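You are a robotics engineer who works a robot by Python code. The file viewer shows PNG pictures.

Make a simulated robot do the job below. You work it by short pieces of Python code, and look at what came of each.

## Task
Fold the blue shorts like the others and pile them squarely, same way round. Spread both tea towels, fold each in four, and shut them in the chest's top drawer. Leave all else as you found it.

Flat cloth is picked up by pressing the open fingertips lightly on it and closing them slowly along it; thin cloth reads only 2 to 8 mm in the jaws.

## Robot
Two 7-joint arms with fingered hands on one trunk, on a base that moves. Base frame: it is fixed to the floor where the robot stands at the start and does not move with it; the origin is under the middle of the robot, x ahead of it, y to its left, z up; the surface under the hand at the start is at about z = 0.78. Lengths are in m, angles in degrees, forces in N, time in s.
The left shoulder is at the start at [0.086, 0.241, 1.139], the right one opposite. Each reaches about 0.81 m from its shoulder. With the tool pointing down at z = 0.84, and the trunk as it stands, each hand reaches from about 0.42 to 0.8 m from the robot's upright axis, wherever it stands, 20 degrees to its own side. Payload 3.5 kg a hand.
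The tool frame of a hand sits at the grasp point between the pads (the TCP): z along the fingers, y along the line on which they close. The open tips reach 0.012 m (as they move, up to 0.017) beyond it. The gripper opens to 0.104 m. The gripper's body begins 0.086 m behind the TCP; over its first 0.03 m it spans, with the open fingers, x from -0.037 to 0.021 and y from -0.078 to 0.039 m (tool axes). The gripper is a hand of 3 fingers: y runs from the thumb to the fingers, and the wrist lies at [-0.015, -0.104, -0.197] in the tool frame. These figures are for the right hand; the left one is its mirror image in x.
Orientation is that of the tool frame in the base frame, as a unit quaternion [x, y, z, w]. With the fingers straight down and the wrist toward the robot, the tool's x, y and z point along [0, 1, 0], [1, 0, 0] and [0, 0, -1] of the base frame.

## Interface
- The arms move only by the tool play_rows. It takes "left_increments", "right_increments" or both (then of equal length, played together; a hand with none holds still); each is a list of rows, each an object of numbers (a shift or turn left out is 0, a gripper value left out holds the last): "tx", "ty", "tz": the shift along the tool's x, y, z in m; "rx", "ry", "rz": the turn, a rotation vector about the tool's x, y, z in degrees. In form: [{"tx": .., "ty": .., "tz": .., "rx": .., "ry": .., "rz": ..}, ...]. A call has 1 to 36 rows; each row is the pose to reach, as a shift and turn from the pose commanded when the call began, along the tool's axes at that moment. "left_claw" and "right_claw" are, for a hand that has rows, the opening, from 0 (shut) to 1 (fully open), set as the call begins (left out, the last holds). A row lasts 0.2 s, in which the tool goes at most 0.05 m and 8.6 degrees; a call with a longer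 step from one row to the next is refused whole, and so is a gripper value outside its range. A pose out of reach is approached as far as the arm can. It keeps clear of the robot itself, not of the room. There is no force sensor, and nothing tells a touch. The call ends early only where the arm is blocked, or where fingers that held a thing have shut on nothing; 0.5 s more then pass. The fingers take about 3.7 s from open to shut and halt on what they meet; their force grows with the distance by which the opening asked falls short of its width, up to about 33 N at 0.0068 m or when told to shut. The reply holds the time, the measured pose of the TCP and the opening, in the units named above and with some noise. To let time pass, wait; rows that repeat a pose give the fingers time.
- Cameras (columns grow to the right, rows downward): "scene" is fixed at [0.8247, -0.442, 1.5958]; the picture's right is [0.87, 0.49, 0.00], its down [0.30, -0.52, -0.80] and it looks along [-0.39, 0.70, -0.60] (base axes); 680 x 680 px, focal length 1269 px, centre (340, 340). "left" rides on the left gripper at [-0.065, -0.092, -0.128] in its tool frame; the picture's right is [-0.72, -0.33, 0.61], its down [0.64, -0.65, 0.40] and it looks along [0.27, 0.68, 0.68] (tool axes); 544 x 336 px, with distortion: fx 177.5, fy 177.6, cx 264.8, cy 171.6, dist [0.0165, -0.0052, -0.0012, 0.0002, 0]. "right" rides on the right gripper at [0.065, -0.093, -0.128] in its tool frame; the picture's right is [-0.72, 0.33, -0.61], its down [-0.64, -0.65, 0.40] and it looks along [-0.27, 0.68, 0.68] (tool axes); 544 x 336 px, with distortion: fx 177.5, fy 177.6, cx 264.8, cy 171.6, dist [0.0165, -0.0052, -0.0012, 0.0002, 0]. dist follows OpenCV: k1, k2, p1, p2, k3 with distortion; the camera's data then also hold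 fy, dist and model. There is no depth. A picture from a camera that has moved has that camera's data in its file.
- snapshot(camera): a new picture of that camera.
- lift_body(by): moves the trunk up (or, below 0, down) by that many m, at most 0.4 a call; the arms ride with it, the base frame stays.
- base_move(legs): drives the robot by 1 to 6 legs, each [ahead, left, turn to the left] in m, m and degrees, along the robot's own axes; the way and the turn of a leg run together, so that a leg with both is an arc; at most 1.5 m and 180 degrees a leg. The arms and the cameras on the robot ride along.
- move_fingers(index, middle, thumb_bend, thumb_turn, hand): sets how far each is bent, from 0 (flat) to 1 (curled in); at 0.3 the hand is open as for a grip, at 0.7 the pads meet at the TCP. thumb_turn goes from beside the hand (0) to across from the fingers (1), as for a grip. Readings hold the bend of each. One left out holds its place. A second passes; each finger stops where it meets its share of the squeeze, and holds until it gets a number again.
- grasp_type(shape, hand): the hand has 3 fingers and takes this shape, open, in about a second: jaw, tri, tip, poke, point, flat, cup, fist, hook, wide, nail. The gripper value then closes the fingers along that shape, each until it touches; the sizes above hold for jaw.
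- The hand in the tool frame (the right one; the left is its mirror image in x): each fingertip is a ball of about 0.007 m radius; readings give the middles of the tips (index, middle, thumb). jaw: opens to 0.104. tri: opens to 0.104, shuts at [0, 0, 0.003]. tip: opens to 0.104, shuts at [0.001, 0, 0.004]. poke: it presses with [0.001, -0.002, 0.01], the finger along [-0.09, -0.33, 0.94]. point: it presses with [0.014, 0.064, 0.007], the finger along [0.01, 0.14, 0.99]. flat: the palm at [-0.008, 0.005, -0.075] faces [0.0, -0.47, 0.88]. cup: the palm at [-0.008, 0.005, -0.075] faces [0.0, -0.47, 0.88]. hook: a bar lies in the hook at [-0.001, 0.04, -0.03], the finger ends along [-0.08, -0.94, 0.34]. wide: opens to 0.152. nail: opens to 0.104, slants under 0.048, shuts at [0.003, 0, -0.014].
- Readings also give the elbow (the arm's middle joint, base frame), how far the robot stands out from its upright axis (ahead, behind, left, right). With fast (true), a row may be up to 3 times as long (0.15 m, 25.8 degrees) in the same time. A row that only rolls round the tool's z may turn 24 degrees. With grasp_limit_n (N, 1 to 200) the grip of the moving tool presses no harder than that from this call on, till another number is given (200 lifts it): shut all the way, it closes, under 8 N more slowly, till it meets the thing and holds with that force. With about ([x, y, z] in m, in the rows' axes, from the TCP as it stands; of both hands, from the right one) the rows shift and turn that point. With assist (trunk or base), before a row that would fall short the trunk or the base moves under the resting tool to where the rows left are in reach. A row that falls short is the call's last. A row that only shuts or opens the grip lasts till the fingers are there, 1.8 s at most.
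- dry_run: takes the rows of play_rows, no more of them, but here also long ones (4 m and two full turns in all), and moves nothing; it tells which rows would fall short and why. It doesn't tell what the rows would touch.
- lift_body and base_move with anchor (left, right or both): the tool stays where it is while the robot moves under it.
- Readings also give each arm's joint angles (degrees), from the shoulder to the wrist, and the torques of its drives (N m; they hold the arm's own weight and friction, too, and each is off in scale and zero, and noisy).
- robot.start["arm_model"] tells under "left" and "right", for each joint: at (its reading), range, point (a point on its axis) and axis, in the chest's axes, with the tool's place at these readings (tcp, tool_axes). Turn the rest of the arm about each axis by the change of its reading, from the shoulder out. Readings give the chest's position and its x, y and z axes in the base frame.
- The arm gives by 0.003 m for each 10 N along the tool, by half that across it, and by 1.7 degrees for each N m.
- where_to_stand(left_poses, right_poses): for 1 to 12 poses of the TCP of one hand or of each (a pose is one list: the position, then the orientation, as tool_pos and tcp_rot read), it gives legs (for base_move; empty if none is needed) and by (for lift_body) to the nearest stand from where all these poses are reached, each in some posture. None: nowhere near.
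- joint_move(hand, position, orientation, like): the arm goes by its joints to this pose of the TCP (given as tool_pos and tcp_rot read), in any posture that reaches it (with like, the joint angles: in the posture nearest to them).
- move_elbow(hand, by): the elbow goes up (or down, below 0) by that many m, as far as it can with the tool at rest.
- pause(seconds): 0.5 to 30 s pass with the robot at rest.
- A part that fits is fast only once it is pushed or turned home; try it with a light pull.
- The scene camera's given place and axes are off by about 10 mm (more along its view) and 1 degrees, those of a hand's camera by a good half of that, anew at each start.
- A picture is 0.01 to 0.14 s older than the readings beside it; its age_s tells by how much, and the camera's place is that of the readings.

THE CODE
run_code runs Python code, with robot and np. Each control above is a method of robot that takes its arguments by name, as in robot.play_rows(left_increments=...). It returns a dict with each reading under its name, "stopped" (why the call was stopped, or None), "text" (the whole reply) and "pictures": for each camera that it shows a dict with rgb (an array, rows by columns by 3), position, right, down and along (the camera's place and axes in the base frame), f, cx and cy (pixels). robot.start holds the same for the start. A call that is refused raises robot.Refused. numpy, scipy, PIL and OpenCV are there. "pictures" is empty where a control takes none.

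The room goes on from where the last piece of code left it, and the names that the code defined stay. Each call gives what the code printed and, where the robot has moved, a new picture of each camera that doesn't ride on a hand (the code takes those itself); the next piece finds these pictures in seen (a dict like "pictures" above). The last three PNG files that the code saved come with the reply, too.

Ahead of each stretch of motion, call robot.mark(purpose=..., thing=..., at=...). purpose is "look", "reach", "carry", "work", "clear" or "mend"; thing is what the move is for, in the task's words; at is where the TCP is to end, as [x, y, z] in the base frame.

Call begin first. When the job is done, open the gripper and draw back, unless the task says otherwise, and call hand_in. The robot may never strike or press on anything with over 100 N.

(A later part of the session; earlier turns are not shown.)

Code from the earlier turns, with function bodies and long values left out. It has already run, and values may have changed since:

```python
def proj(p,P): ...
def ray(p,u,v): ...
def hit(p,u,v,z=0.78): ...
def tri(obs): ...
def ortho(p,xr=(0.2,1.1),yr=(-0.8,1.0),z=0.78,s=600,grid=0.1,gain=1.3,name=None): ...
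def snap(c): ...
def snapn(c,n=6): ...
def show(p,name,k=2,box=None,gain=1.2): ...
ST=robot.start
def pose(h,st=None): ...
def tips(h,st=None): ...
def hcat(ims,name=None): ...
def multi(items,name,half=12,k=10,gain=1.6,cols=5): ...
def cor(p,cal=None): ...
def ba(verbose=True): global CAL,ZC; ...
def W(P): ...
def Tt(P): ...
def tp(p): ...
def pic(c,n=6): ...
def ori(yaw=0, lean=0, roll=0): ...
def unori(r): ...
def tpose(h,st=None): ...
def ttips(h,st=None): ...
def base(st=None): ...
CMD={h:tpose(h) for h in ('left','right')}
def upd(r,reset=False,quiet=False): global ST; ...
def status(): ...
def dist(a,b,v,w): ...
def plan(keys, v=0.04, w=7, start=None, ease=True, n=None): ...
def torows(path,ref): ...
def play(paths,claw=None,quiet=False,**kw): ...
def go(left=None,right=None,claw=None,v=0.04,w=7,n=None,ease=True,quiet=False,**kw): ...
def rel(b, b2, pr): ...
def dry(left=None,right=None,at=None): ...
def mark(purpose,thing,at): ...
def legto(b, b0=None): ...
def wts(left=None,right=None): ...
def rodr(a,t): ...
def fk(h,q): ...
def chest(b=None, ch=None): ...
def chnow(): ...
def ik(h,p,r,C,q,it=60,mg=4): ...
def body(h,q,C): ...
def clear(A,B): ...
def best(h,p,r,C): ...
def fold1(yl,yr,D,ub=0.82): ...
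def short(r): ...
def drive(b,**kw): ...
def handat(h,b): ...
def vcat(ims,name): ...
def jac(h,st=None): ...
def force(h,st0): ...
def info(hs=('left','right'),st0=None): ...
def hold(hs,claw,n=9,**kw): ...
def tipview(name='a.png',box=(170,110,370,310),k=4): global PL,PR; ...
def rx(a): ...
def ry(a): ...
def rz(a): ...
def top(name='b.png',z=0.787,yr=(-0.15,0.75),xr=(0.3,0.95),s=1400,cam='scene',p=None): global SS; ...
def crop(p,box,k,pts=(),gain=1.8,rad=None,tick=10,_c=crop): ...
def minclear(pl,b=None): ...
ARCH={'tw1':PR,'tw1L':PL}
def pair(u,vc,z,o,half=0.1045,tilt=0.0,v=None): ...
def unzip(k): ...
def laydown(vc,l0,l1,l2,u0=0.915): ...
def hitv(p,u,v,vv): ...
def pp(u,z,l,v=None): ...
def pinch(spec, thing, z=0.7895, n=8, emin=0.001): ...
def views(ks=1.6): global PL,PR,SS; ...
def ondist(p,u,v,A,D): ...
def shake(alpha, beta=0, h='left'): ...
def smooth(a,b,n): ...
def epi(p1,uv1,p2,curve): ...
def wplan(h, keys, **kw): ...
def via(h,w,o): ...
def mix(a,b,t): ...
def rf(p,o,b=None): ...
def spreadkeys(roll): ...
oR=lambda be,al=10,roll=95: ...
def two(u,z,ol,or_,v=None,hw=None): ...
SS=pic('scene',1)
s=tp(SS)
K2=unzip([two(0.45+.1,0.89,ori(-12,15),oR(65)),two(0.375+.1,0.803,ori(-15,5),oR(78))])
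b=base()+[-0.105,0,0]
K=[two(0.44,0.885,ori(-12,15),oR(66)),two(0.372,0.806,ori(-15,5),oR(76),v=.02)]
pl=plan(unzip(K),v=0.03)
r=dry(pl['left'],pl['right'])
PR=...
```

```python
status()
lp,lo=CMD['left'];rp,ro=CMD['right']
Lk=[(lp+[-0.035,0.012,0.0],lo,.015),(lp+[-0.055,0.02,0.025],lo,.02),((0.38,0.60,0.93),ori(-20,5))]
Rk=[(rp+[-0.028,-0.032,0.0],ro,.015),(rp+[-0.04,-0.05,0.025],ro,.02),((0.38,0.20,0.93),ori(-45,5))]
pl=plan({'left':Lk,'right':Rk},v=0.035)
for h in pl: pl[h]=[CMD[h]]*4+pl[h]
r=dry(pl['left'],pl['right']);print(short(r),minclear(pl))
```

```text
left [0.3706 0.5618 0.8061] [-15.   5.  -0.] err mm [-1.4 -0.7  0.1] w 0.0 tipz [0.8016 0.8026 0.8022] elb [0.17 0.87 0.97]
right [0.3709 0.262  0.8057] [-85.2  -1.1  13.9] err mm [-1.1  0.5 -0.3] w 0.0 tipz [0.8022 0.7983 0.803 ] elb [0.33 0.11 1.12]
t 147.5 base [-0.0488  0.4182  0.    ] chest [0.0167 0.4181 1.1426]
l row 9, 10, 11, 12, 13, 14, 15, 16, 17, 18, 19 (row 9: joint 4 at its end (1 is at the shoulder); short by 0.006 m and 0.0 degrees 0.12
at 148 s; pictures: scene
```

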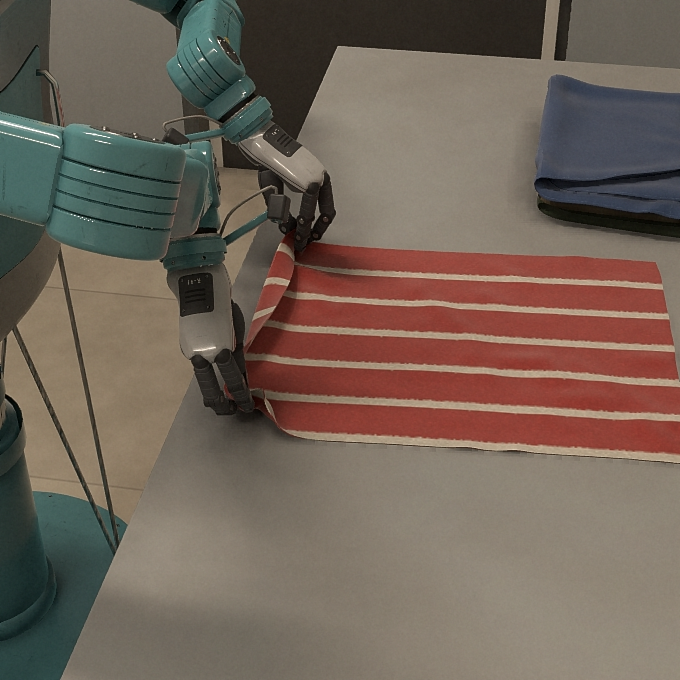

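```python
Lk=[(lp+[-0.033,0.012,0.0],ori(-15,-4),.015),(lp+[-0.05,0.02,0.025],ori(-18,-12),.02),((0.46,0.60,0.93),ori(-20,0))]
Rk[2]=((0.44,0.22,0.93),ori(-45,5))
pl=plan({'left':Lk,'right':Rk},v=0.04)
for h in pl: pl[h]=[CMD[h]]*4+pl[h]
r=dry(pl['left'],pl['right']);print(short(r),minclear(pl))
if short(r)=='OK':
    mark('clear','red tea towel',Lk[-1][0]);play(pl,claw={'left':.4,'right':.4})
    PL=pic('left',3);PR=pic('right',3);vcat([crop(p,(0,0,544,336),2,gain=1.3,tick=20) for p in (PL,PR)],'a.png')
    top('b.png',z=.782,yr=(0.1,0.7),xr=(0.28,0.9))
```

```text
OK 0.12
left [0.4591 0.5998 0.9309] [-20.2   0.   -0.2] err mm [-0.9 -0.2  0.9] w 0.043 tipz [0.9269 0.9272 0.9283] elb [0.23 0.87 1.04]
right [0.4393 0.2202 0.9308] [-45.1   5.1  -0.2] err mm [-0.7  0.2  0.8] w 0.041 tipz [0.9291 0.9302 0.9246] elb [0.29 0.05 1.23]
t 152.6 base [-0.0488  0.4182  0.    ] chest [0.0165 0.4181 1.1432]
at 153 s; pictures: scene, a.png, b.png
```

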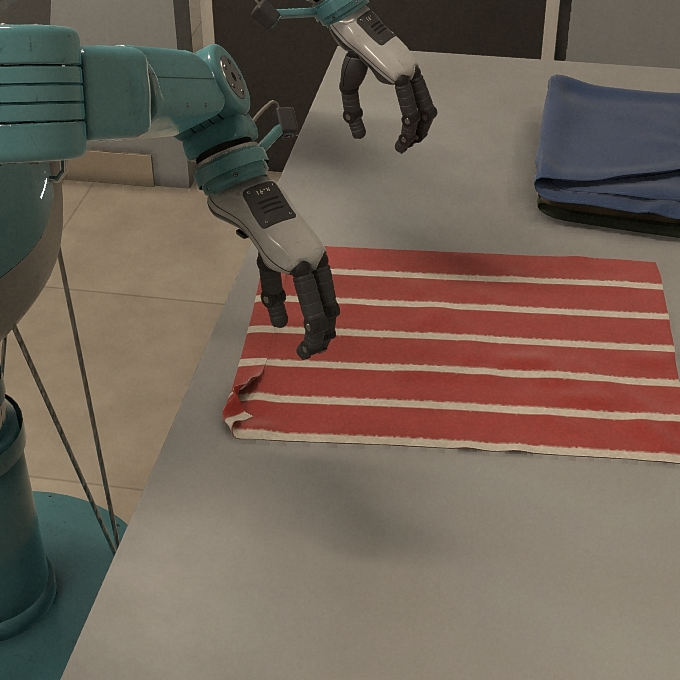

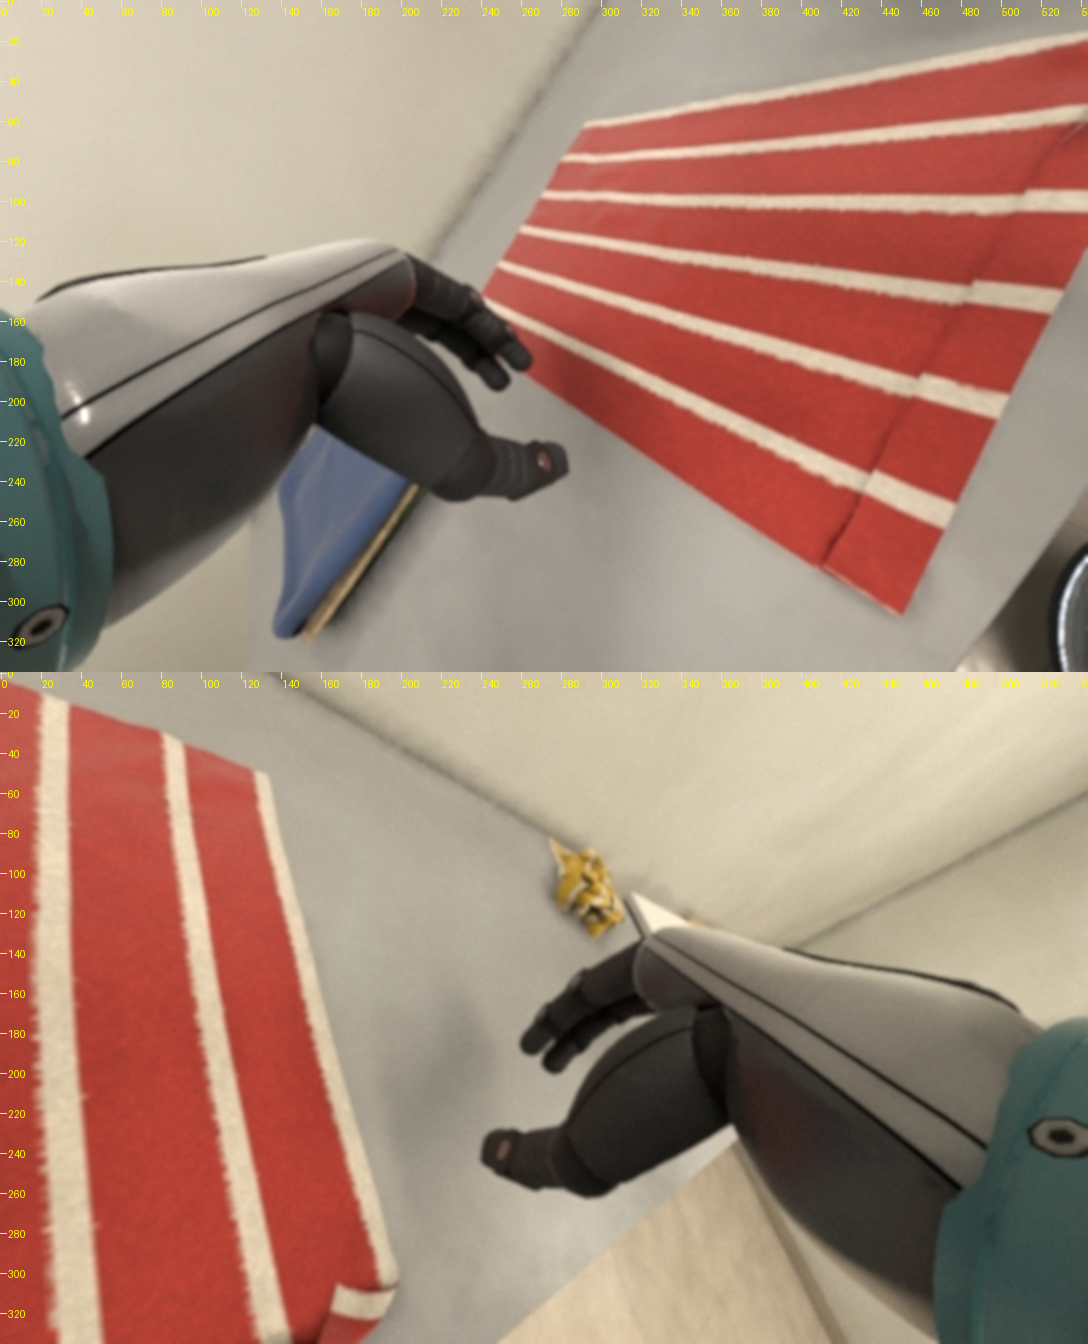

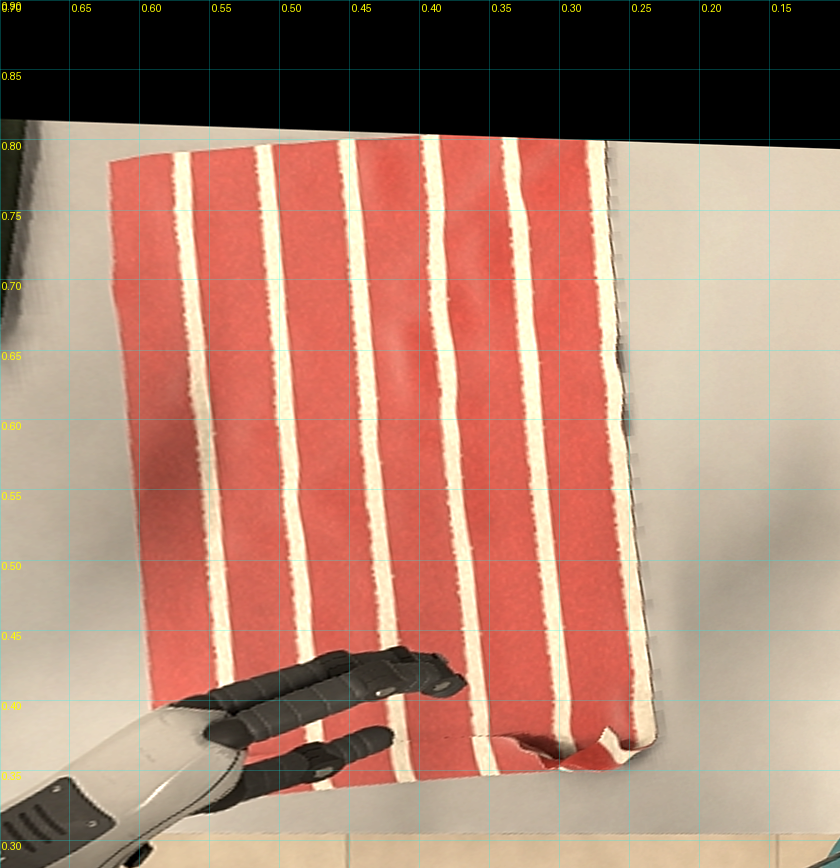

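```python
SS=pic('scene',8);PR=pic('right',8);PL=pic('left',8)
hcat([crop(SS,(210,345,290,450),9,gain=1.7),crop(PR,(140,280,215,336),9,gain=1.5)],'a.png')
top('b.png',z=.782,yr=(0.2,0.7),xr=(0.28,0.5),p=PL,s=2400)
print(tri([(tp(SS),254,416),(tp(PR),166,316)]))
```

```text
(array([0.3767, 0.2711, 0.7788]), [array([-4.7, -0.8]), array([-1.3, -4.5])])
at 153 s; pictures: a.png, b.png
```

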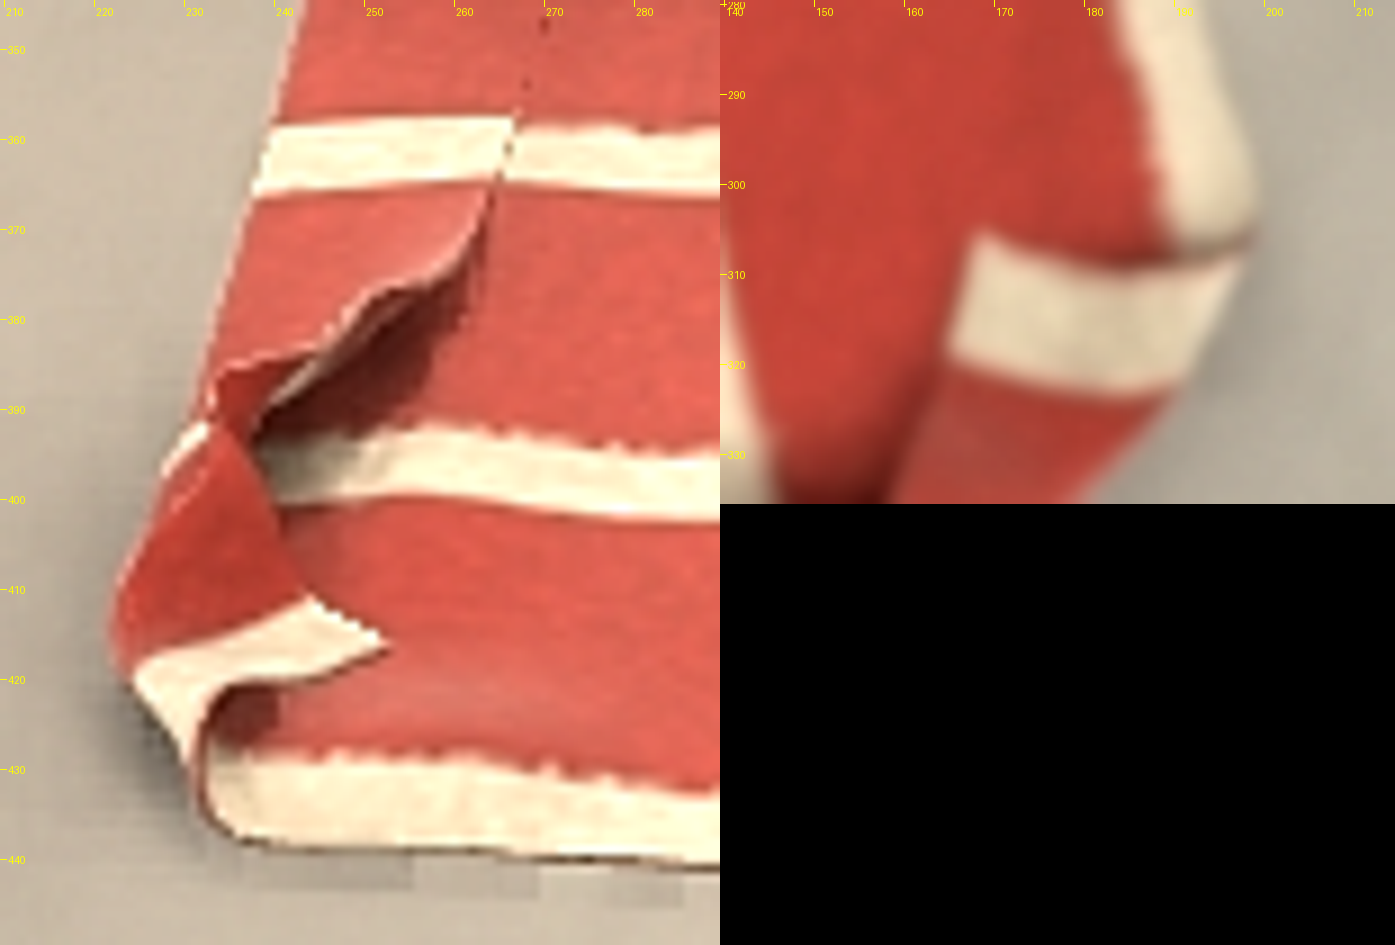

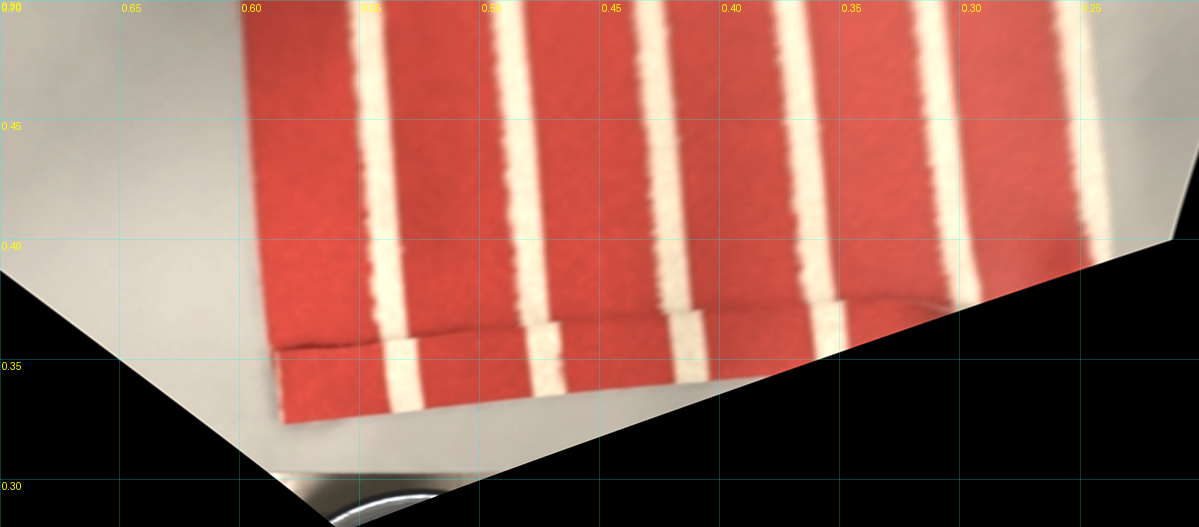

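```python
print(tri([(tp(SS),253,416),(tp(PR),168,305)]))
o=ori(62,22);th=np.array([0,-0.048,0.0025])
def T_(u,v,z=0.7902): return np.array([u,v,z])-o.apply(th)
Rk=[((0.45,0.26,0.89),ori(20,14)),(T_(0.405,0.283,0.81),o),(T_(0.392,0.283),o,.012),(T_(0.338,0.283),o,.014),(T_(0.340,0.33),o,.016),(T_(0.333,0.43),o,.02),(T_(0.314,0.60),o,.02),(T_(0.33,0.61,0.86),ori(55,18),.03)]
pl=plan({'right':Rk},v=0.035,w=8);n=len(pl['right'])
p2=plan({'left':[((0.50,0.80,1.02),ori(-30,0))]},n=10)['left'];pl['left']=p2+[p2[-1]]*(n-10)
print(n,short(dry(pl['left'][::2],pl['right'][::2])),minclear(pl))
```

```text
(array([0.3815, 0.2677, 0.7812]), [array([0., 0.]), array([0., 0.])])
50 r row 22, 23, 24, 25 (row 22: joint 5 at its end (1 is at the shoulder); short by 0.01 m and 0.0 degrees; another posture of the ar 0.18
at 153 s; pictures: scene
```

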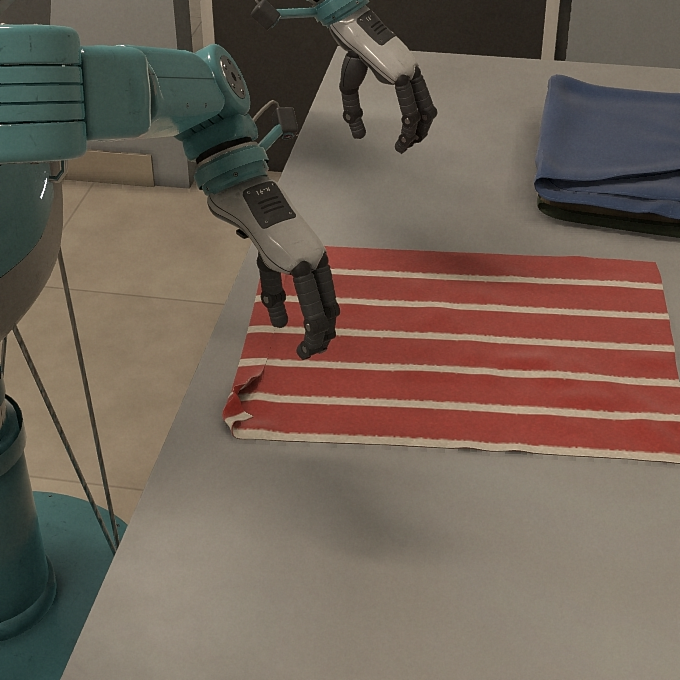

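```python
print(ST['right_joint angles'])
for y,l_ in ((62,14),(75,16),(85,20),(45,14)):
    o=ori(y,l_)
    Rk=[((0.45,0.26,0.89),ori(y/3,10)),(T_(0.405,0.305,0.81),o),(T_(0.39,0.305),o,.012),(T_(0.338,0.303),o,.014),(T_(0.340,0.345),o,.016),(T_(0.333,0.43),o,.02),(T_(0.314,0.60),o,.02),(T_(0.36,0.60,0.86),o,.03)]
    pl=plan({'right':Rk},v=0.035,w=8);n=len(pl['right']);pl['left']=p2+[p2[-1]]*(n-10)
    print(y,l_,n,short(dry(pl['left'][::2],pl['right'][::2])))
```

```text
[123.1, 30.0, -119.6, 122.1, -113.0, 94.5, -44.6]
62 14 49 OK
75 16 52 OK
85 20 53 OK
45 14 46 r row 16, 17, 18, 19, 20, 21, 22 (row 16: joint 5 at its end (1 is at the shoulder); short by 0.031 m and 0.0 degrees; another post
at 153 s; pictures: scene
```

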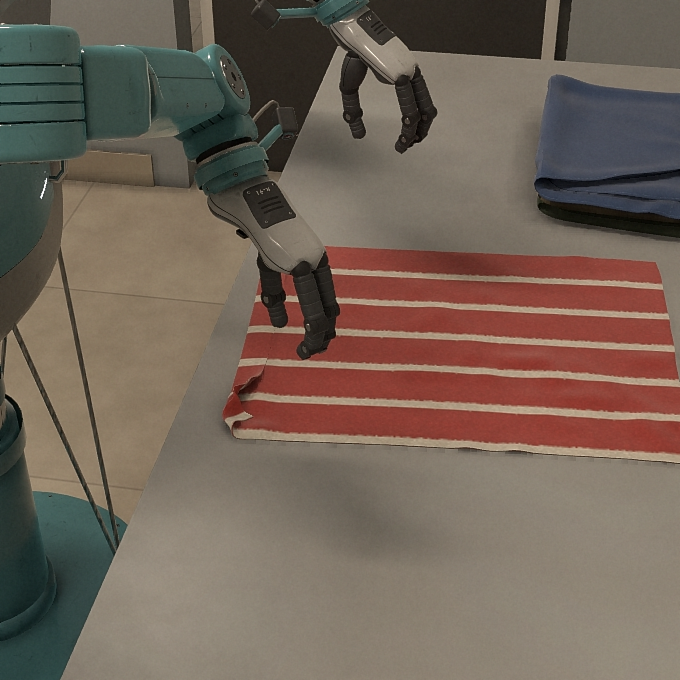

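```python
o=ori(72,16)
Rk=[((0.45,0.27,0.88),ori(30,10)),(T_(0.405,0.305,0.808),o),(T_(0.39,0.305),o,.012),(T_(0.336,0.303),o,.014),(T_(0.338,0.345),o,.016),(T_(0.336,0.385),o,.016)]
pl=plan({'right':Rk},v=0.035,w=8.2);n=len(pl['right']);pl['left']=p2+[p2[-1]]*(n-10)
print(n,short(dry(pl['left'],pl['right'])))
mark('mend','red tea towel',Rk[-1][0]);play(pl,claw={'right':.77});info(['right'])
PR=pic('right',1);PL=pic('left',1);SS=pic('scene',1);hcat([crop(SS,(190,280,340,460),5,gain=1.7),crop(PR,(100,136,400,336),3,gain=1.4,tick=20)],'a.png')
```

```text
34 OK
left [0.4992 0.8    1.0199] [-29.9   0.   -0.2] err mm [-0.8 -0.  -0.1] w 0.043 tipz [1.0159 1.0162 1.0173] elb [0.17 0.93 1.1 ]
right [0.3496 0.4286 0.8061] [71.9 15.8  0. ] err mm [-0.5  0.4  0.3] w 0.0808 tipz [0.8148 0.8141 0.7902] elb [0.28 0.02 1.06]
t 159.9 base [-0.0488  0.4182  0.    ] chest [0.0164 0.4181 1.1437]
  right cmdz 0.8058 err [-0.5  0.4  0.3] w 0.0808 tips [[46.9, 4.2], [46.9, 4.9], [-48.1, 3.0]] low [0.8078 0.8071 0.7832] F
at 160 s; pictures: scene, a.png
```

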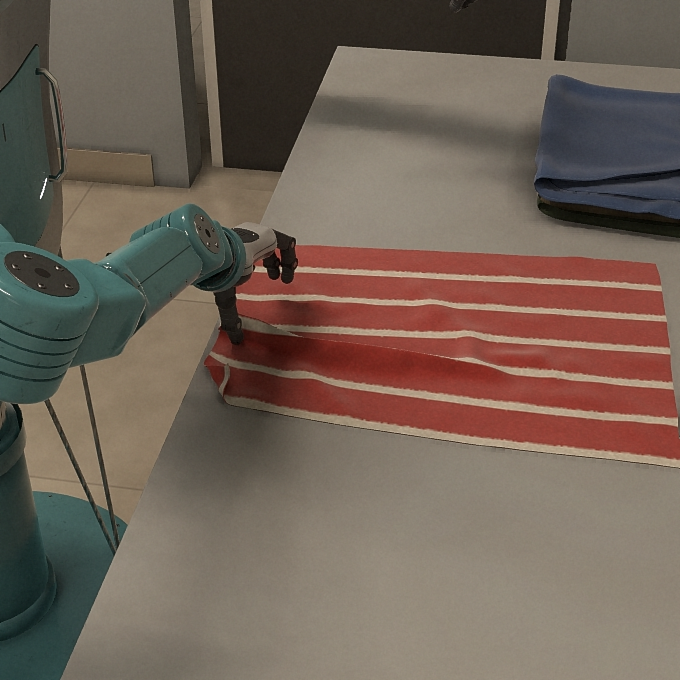

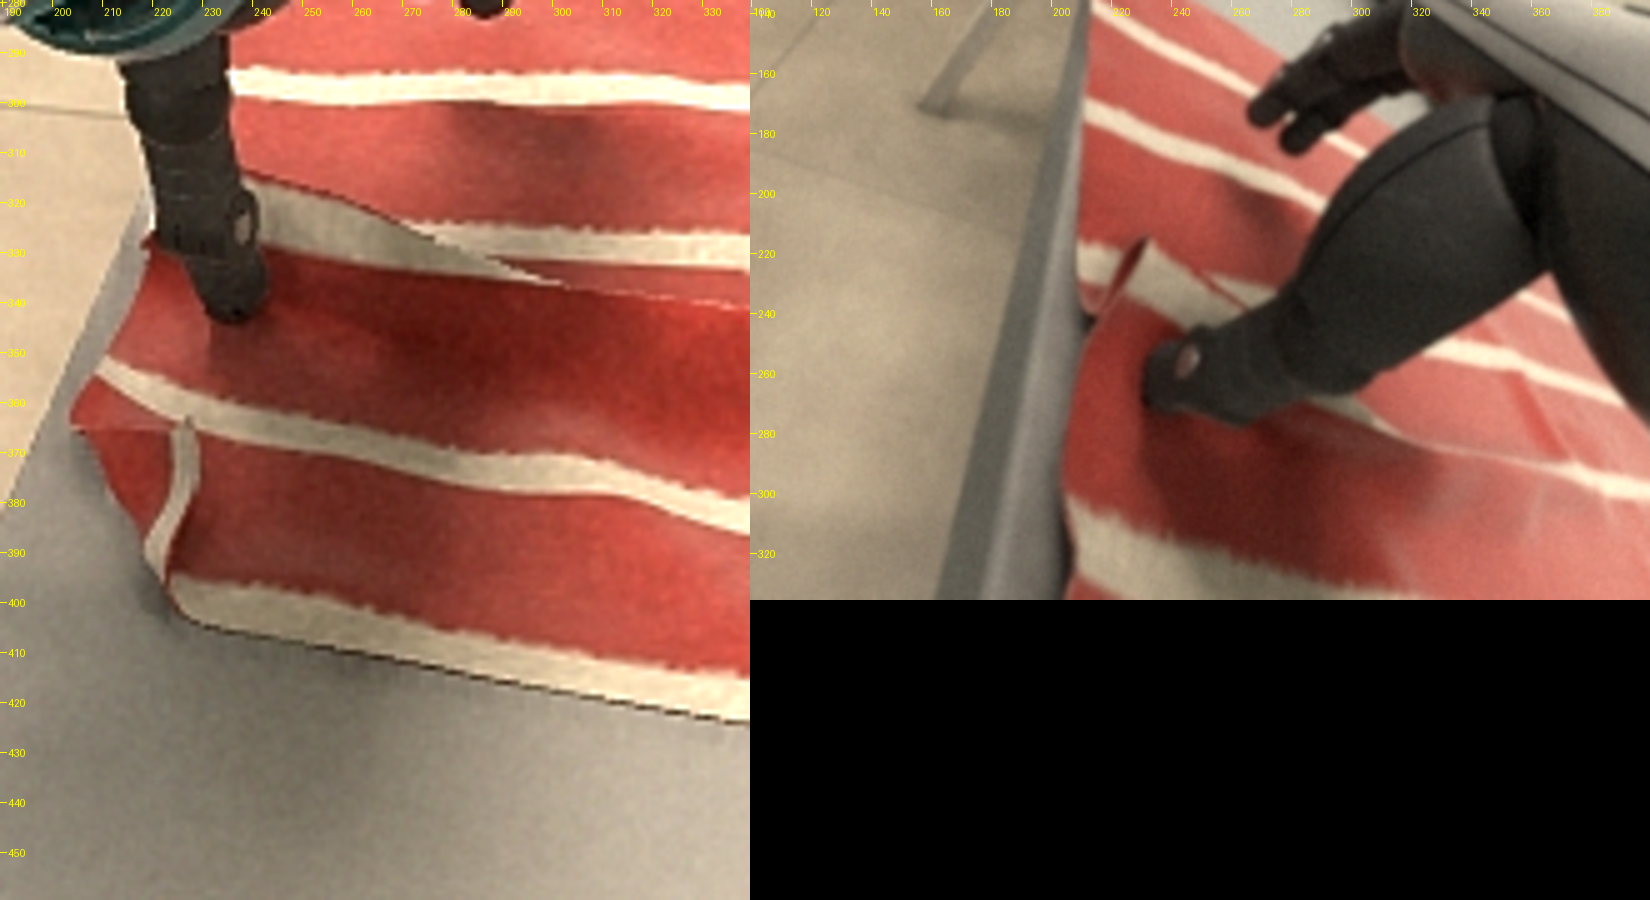

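```python
Rk=[(T_(0.342,0.36,0.7895),o,.012),(T_(0.352,0.322,0.7895),o,.012),(T_(0.356,0.318,0.83),ori(66,8),.02)]
pl=plan({'right':Rk},v=0.03);print(short(dry(None,pl['right'])))
mark('mend','red tea towel',Rk[-1][0]);play(pl)
PR=pic('right',3);SS=pic('scene',3);hcat([crop(SS,(190,300,340,460),5,gain=1.7),crop(PR,(100,136,400,336),3,gain=1.4,tick=20)],'a.png')
```

```text
OK
left [0.499  0.7999 1.0202] [-29.9   0.   -0.2] err mm [-1.  -0.1  0.2] w 0.043 tipz [1.0162 1.0165 1.0176] elb [0.17 0.93 1.1 ]
right [0.3693 0.3611 0.8465] [65.9  8.   0. ] err mm [-0.8 -0.2  0.9] w 0.0815 tipz [0.8489 0.8482 0.8368] elb [ 0.27 -0.01  1.15]
t 162.2 base [-0.0488  0.4182  0.    ] chest [0.016  0.4179 1.1439]
at 162 s; pictures: scene, a.png
```

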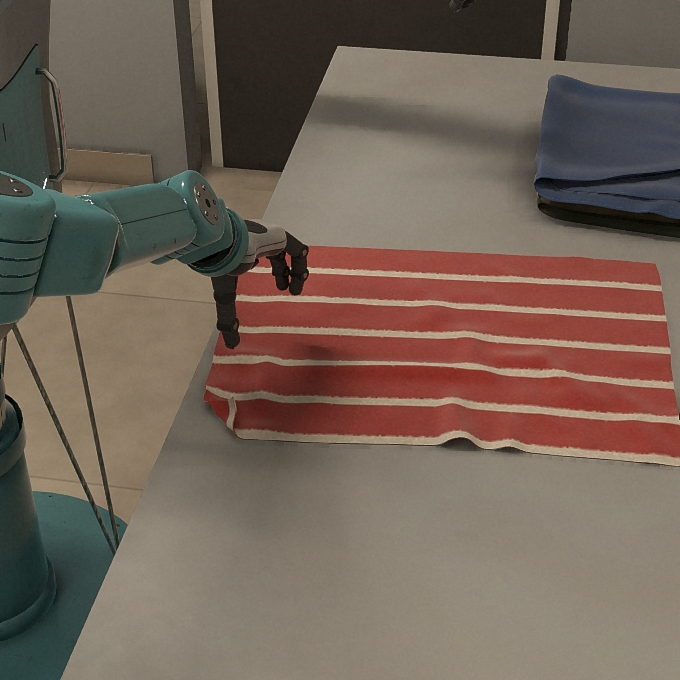

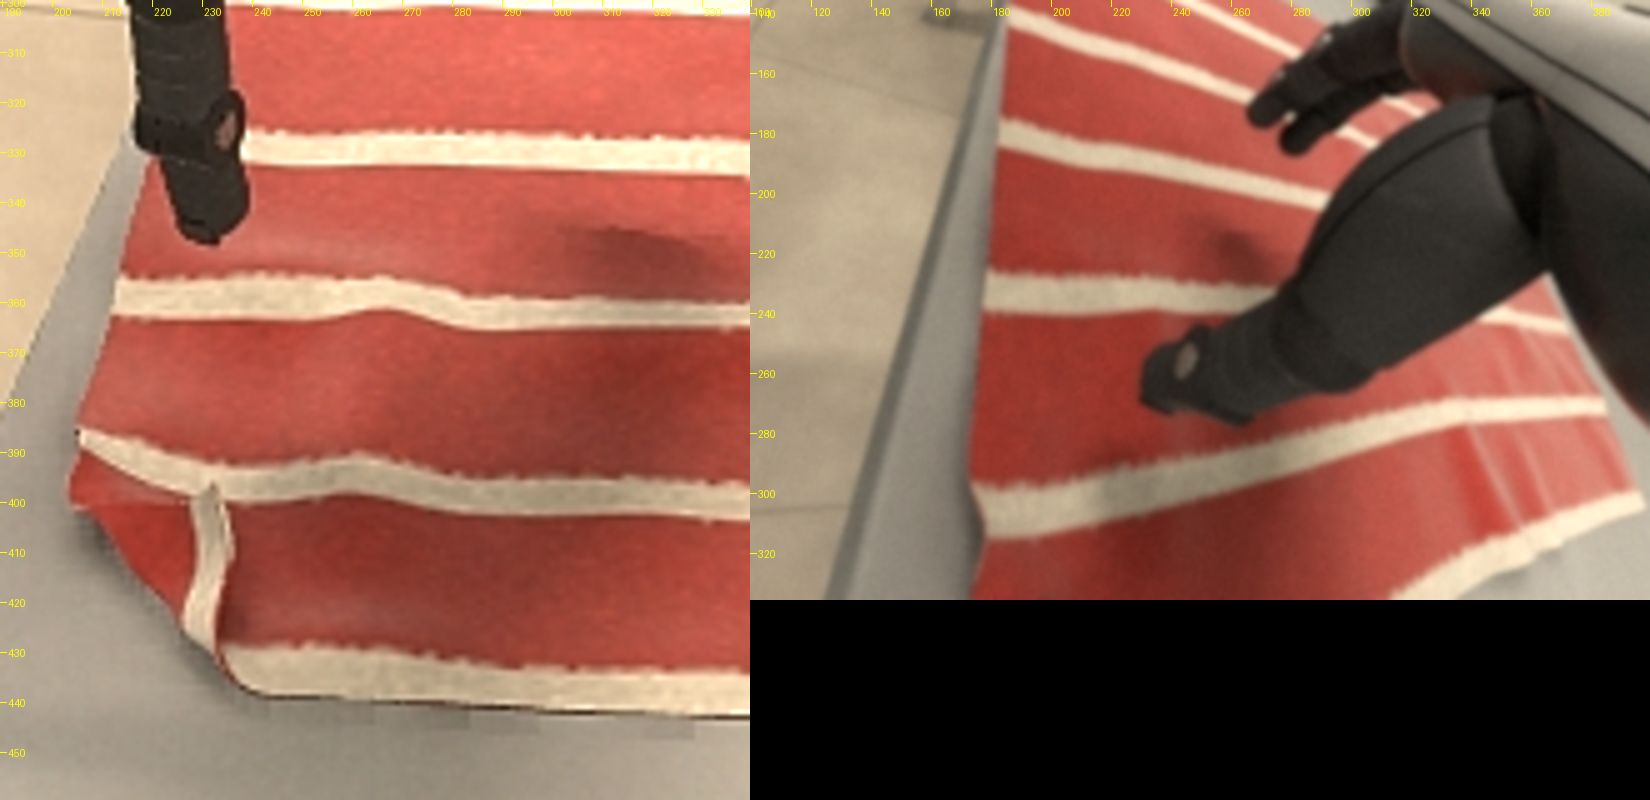

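```python
PL=pic('left',4)
hcat([top(None,z=.782,yr=(0.2,0.68),xr=(0.26,0.86),p=p,s=1100) for p in (SS,PL,PR)],'a.png')
s=tp(SS)
for z in (.782,.79,.80): print(z,[hit(s,*uv,z) for uv in ((232,396),(203,400),(228,428),(215,400))])
```

```text
0.782 [array([0.3532, 0.2941, 0.782 ]), array([0.3257, 0.2828, 0.782 ]), array([0.3615, 0.2446, 0.782 ]), array([0.3377, 0.2849, 0.782 ])]
0.79 [array([0.3561, 0.2846, 0.79  ]), array([0.3287, 0.2735, 0.79  ]), array([0.3642, 0.2356, 0.79  ]), array([0.3407, 0.2755, 0.79  ])]
0.8 [array([0.3596, 0.2728, 0.8   ]), array([0.3326, 0.2617, 0.8   ]), array([0.3676, 0.2244, 0.8   ]), array([0.3444, 0.2638, 0.8   ])]
at 162 s; pictures: a.png
```

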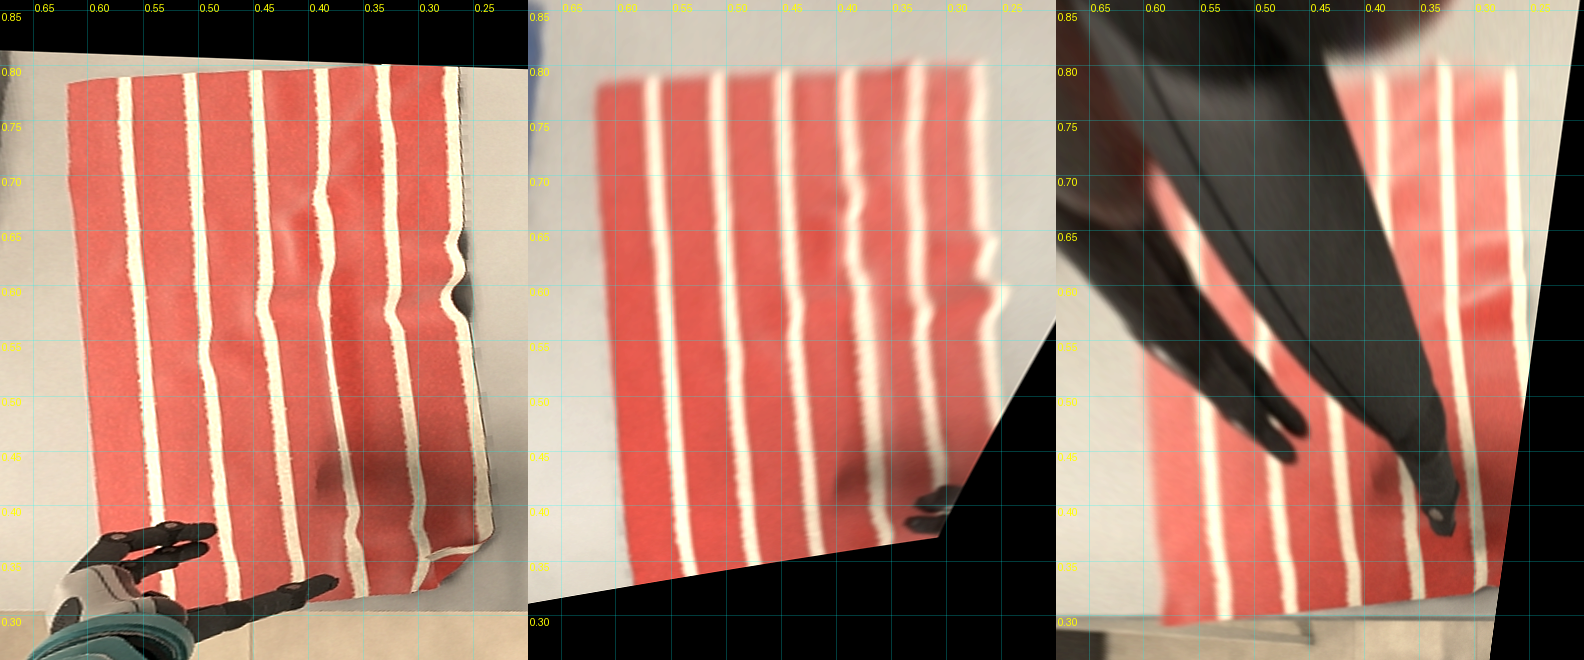

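```python
o=ori(58,-10);fg=np.array([-0.002,0.047,0.0045])
def F_(u,v,z=0.7925): return np.array([u,v,z])-o.apply(fg)
Rk=[(F_(0.378,0.322,0.805),o),(F_(0.370,0.309),o,.012),(F_(0.345,0.268),o,.015),(F_(0.322,0.230,0.7915),o,.015),(F_(0.318,0.215,0.81),o,.02),((0.40,0.18,0.93),ori(10,0),.035)]
pl=plan({'right':Rk},v=0.03,w=8);r=dry(None,pl['right']);print(len(pl['right']),short(r))
if short(r)=='OK':
    mark('mend','red tea towel',Rk[3][0]);play(pl)
    top('b.png',z=.782,yr=(0.1,0.7),xr=(0.28,0.9))
```

```text
29 OK
left [0.4991 0.8    1.02  ] [-29.9   0.   -0.2] err mm [-0.9  0.   0. ] w 0.043 tipz [1.016  1.0163 1.0174] elb [0.17 0.93 1.1 ]
right [0.3995 0.1806 0.9304] [10.   0.1 -0.1] err mm [-0.5  0.6  0.4] w 0.0815 tipz [0.9262 0.9256 0.9274] elb [ 0.17 -0.09  1.17]
t 168.7 base [-0.0488  0.4182  0.    ] chest [0.0172 0.418  1.1411]
at 169 s; pictures: scene, b.png
```

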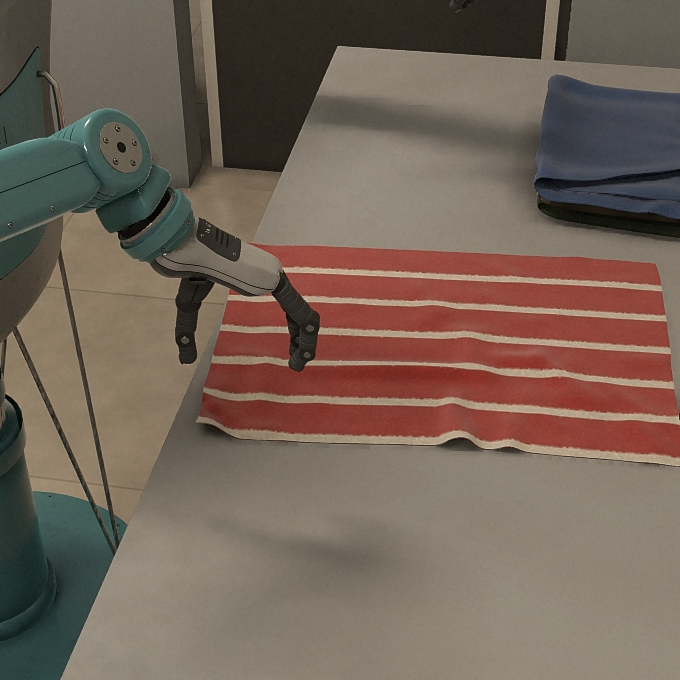

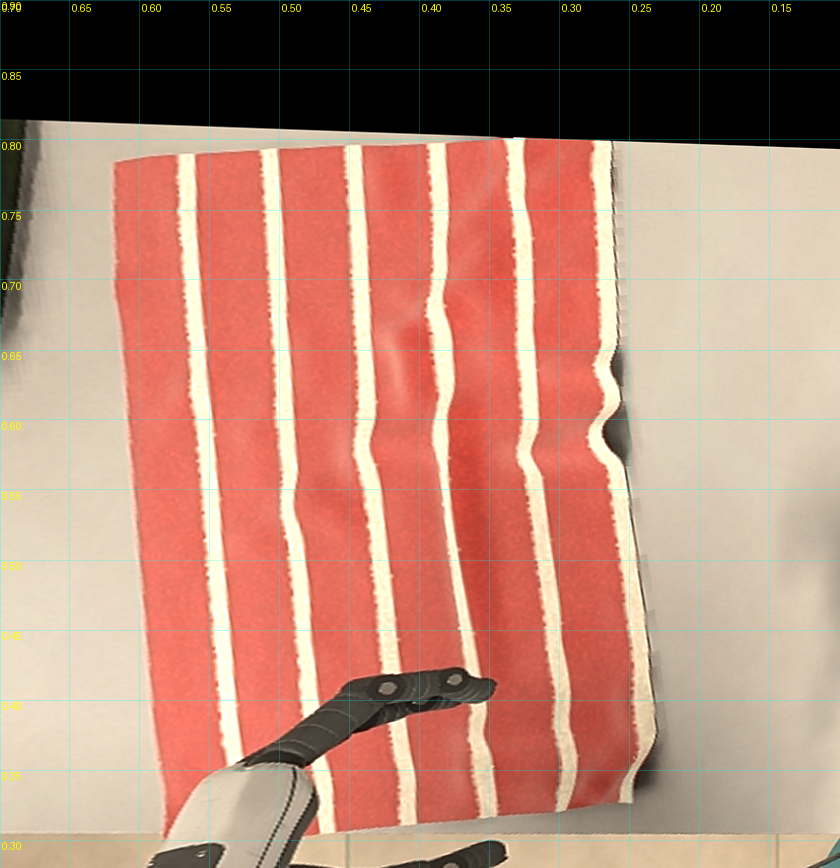

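```python
b=(0.062,-0.01,0)
mark('reach','yellow tea towel',handat('right',b));drive(b)
ARCH['y0R']=pic('right',6);ARCH['y0L']=pic('left',6)
K=[((0.72,-0.19,0.925),ori(-15,0))]
pl=plan({'right':K,'left':[((0.60,0.14,1.0),ori(-35,10))]});print(short(dry(pl['left'],pl['right'])),minclear(pl))
mark('reach','yellow tea towel',K[-1][0]);play(pl,claw={'right':.45,'left':.5})
PL=pic('left',10);PR=pic('right',10);ARCH['y1R']=PR;ARCH['y1L']=PL
crop(PR,(100,60,400,300),5,gain=1.4,tick=20).save('a.png');crop(ARCH['y0R'],(100,40,300,200),7,gain=1.4,tick=10).save('b.png');crop(PL,(230,0,400,130),8,gain=1.4).save('c.png')
```

```text
left [0.6051 0.3637 1.02  ] [-30.5   0.   -0.2] err mm [0. 0. 0.] w 0.043 tipz [1.016  1.0163 1.0174] elb [0.28 0.5  1.1 ]
right [ 0.5001 -0.2552  0.9302] [ 9.5  0.1 -0.1] err mm [0. 0. 0.] w 0.0815 tipz [0.926  0.9254 0.9272] elb [ 0.26 -0.53  1.17]
t 171.7 base [ 0.0532 -0.0152 -1.1   ] chest [ 0.12   -0.0142  1.141 ]
clock: 171.7
OK 0.198
left [0.5997 0.1393 1.0003] [-35.   10.1  -0.1] err mm [-0.3 -0.7  0.3] w 0.0505 tipz [1.0023 1.0019 0.9915] elb [0.35 0.44 1.06]
right [ 0.7201 -0.19    0.9252] [-14.8   0.    0.2] err mm [ 0.1 -0.   0.2] w 0.0455 tipz [0.9214 0.9211 0.9222] elb [ 0.41 -0.37  1.18]
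t 173.8 base [ 0.0533 -0.0155 -1.1   ] chest [ 0.1198 -0.0144  1.1412]
at 174 s; pictures: scene, a.png, b.png, c.png
```

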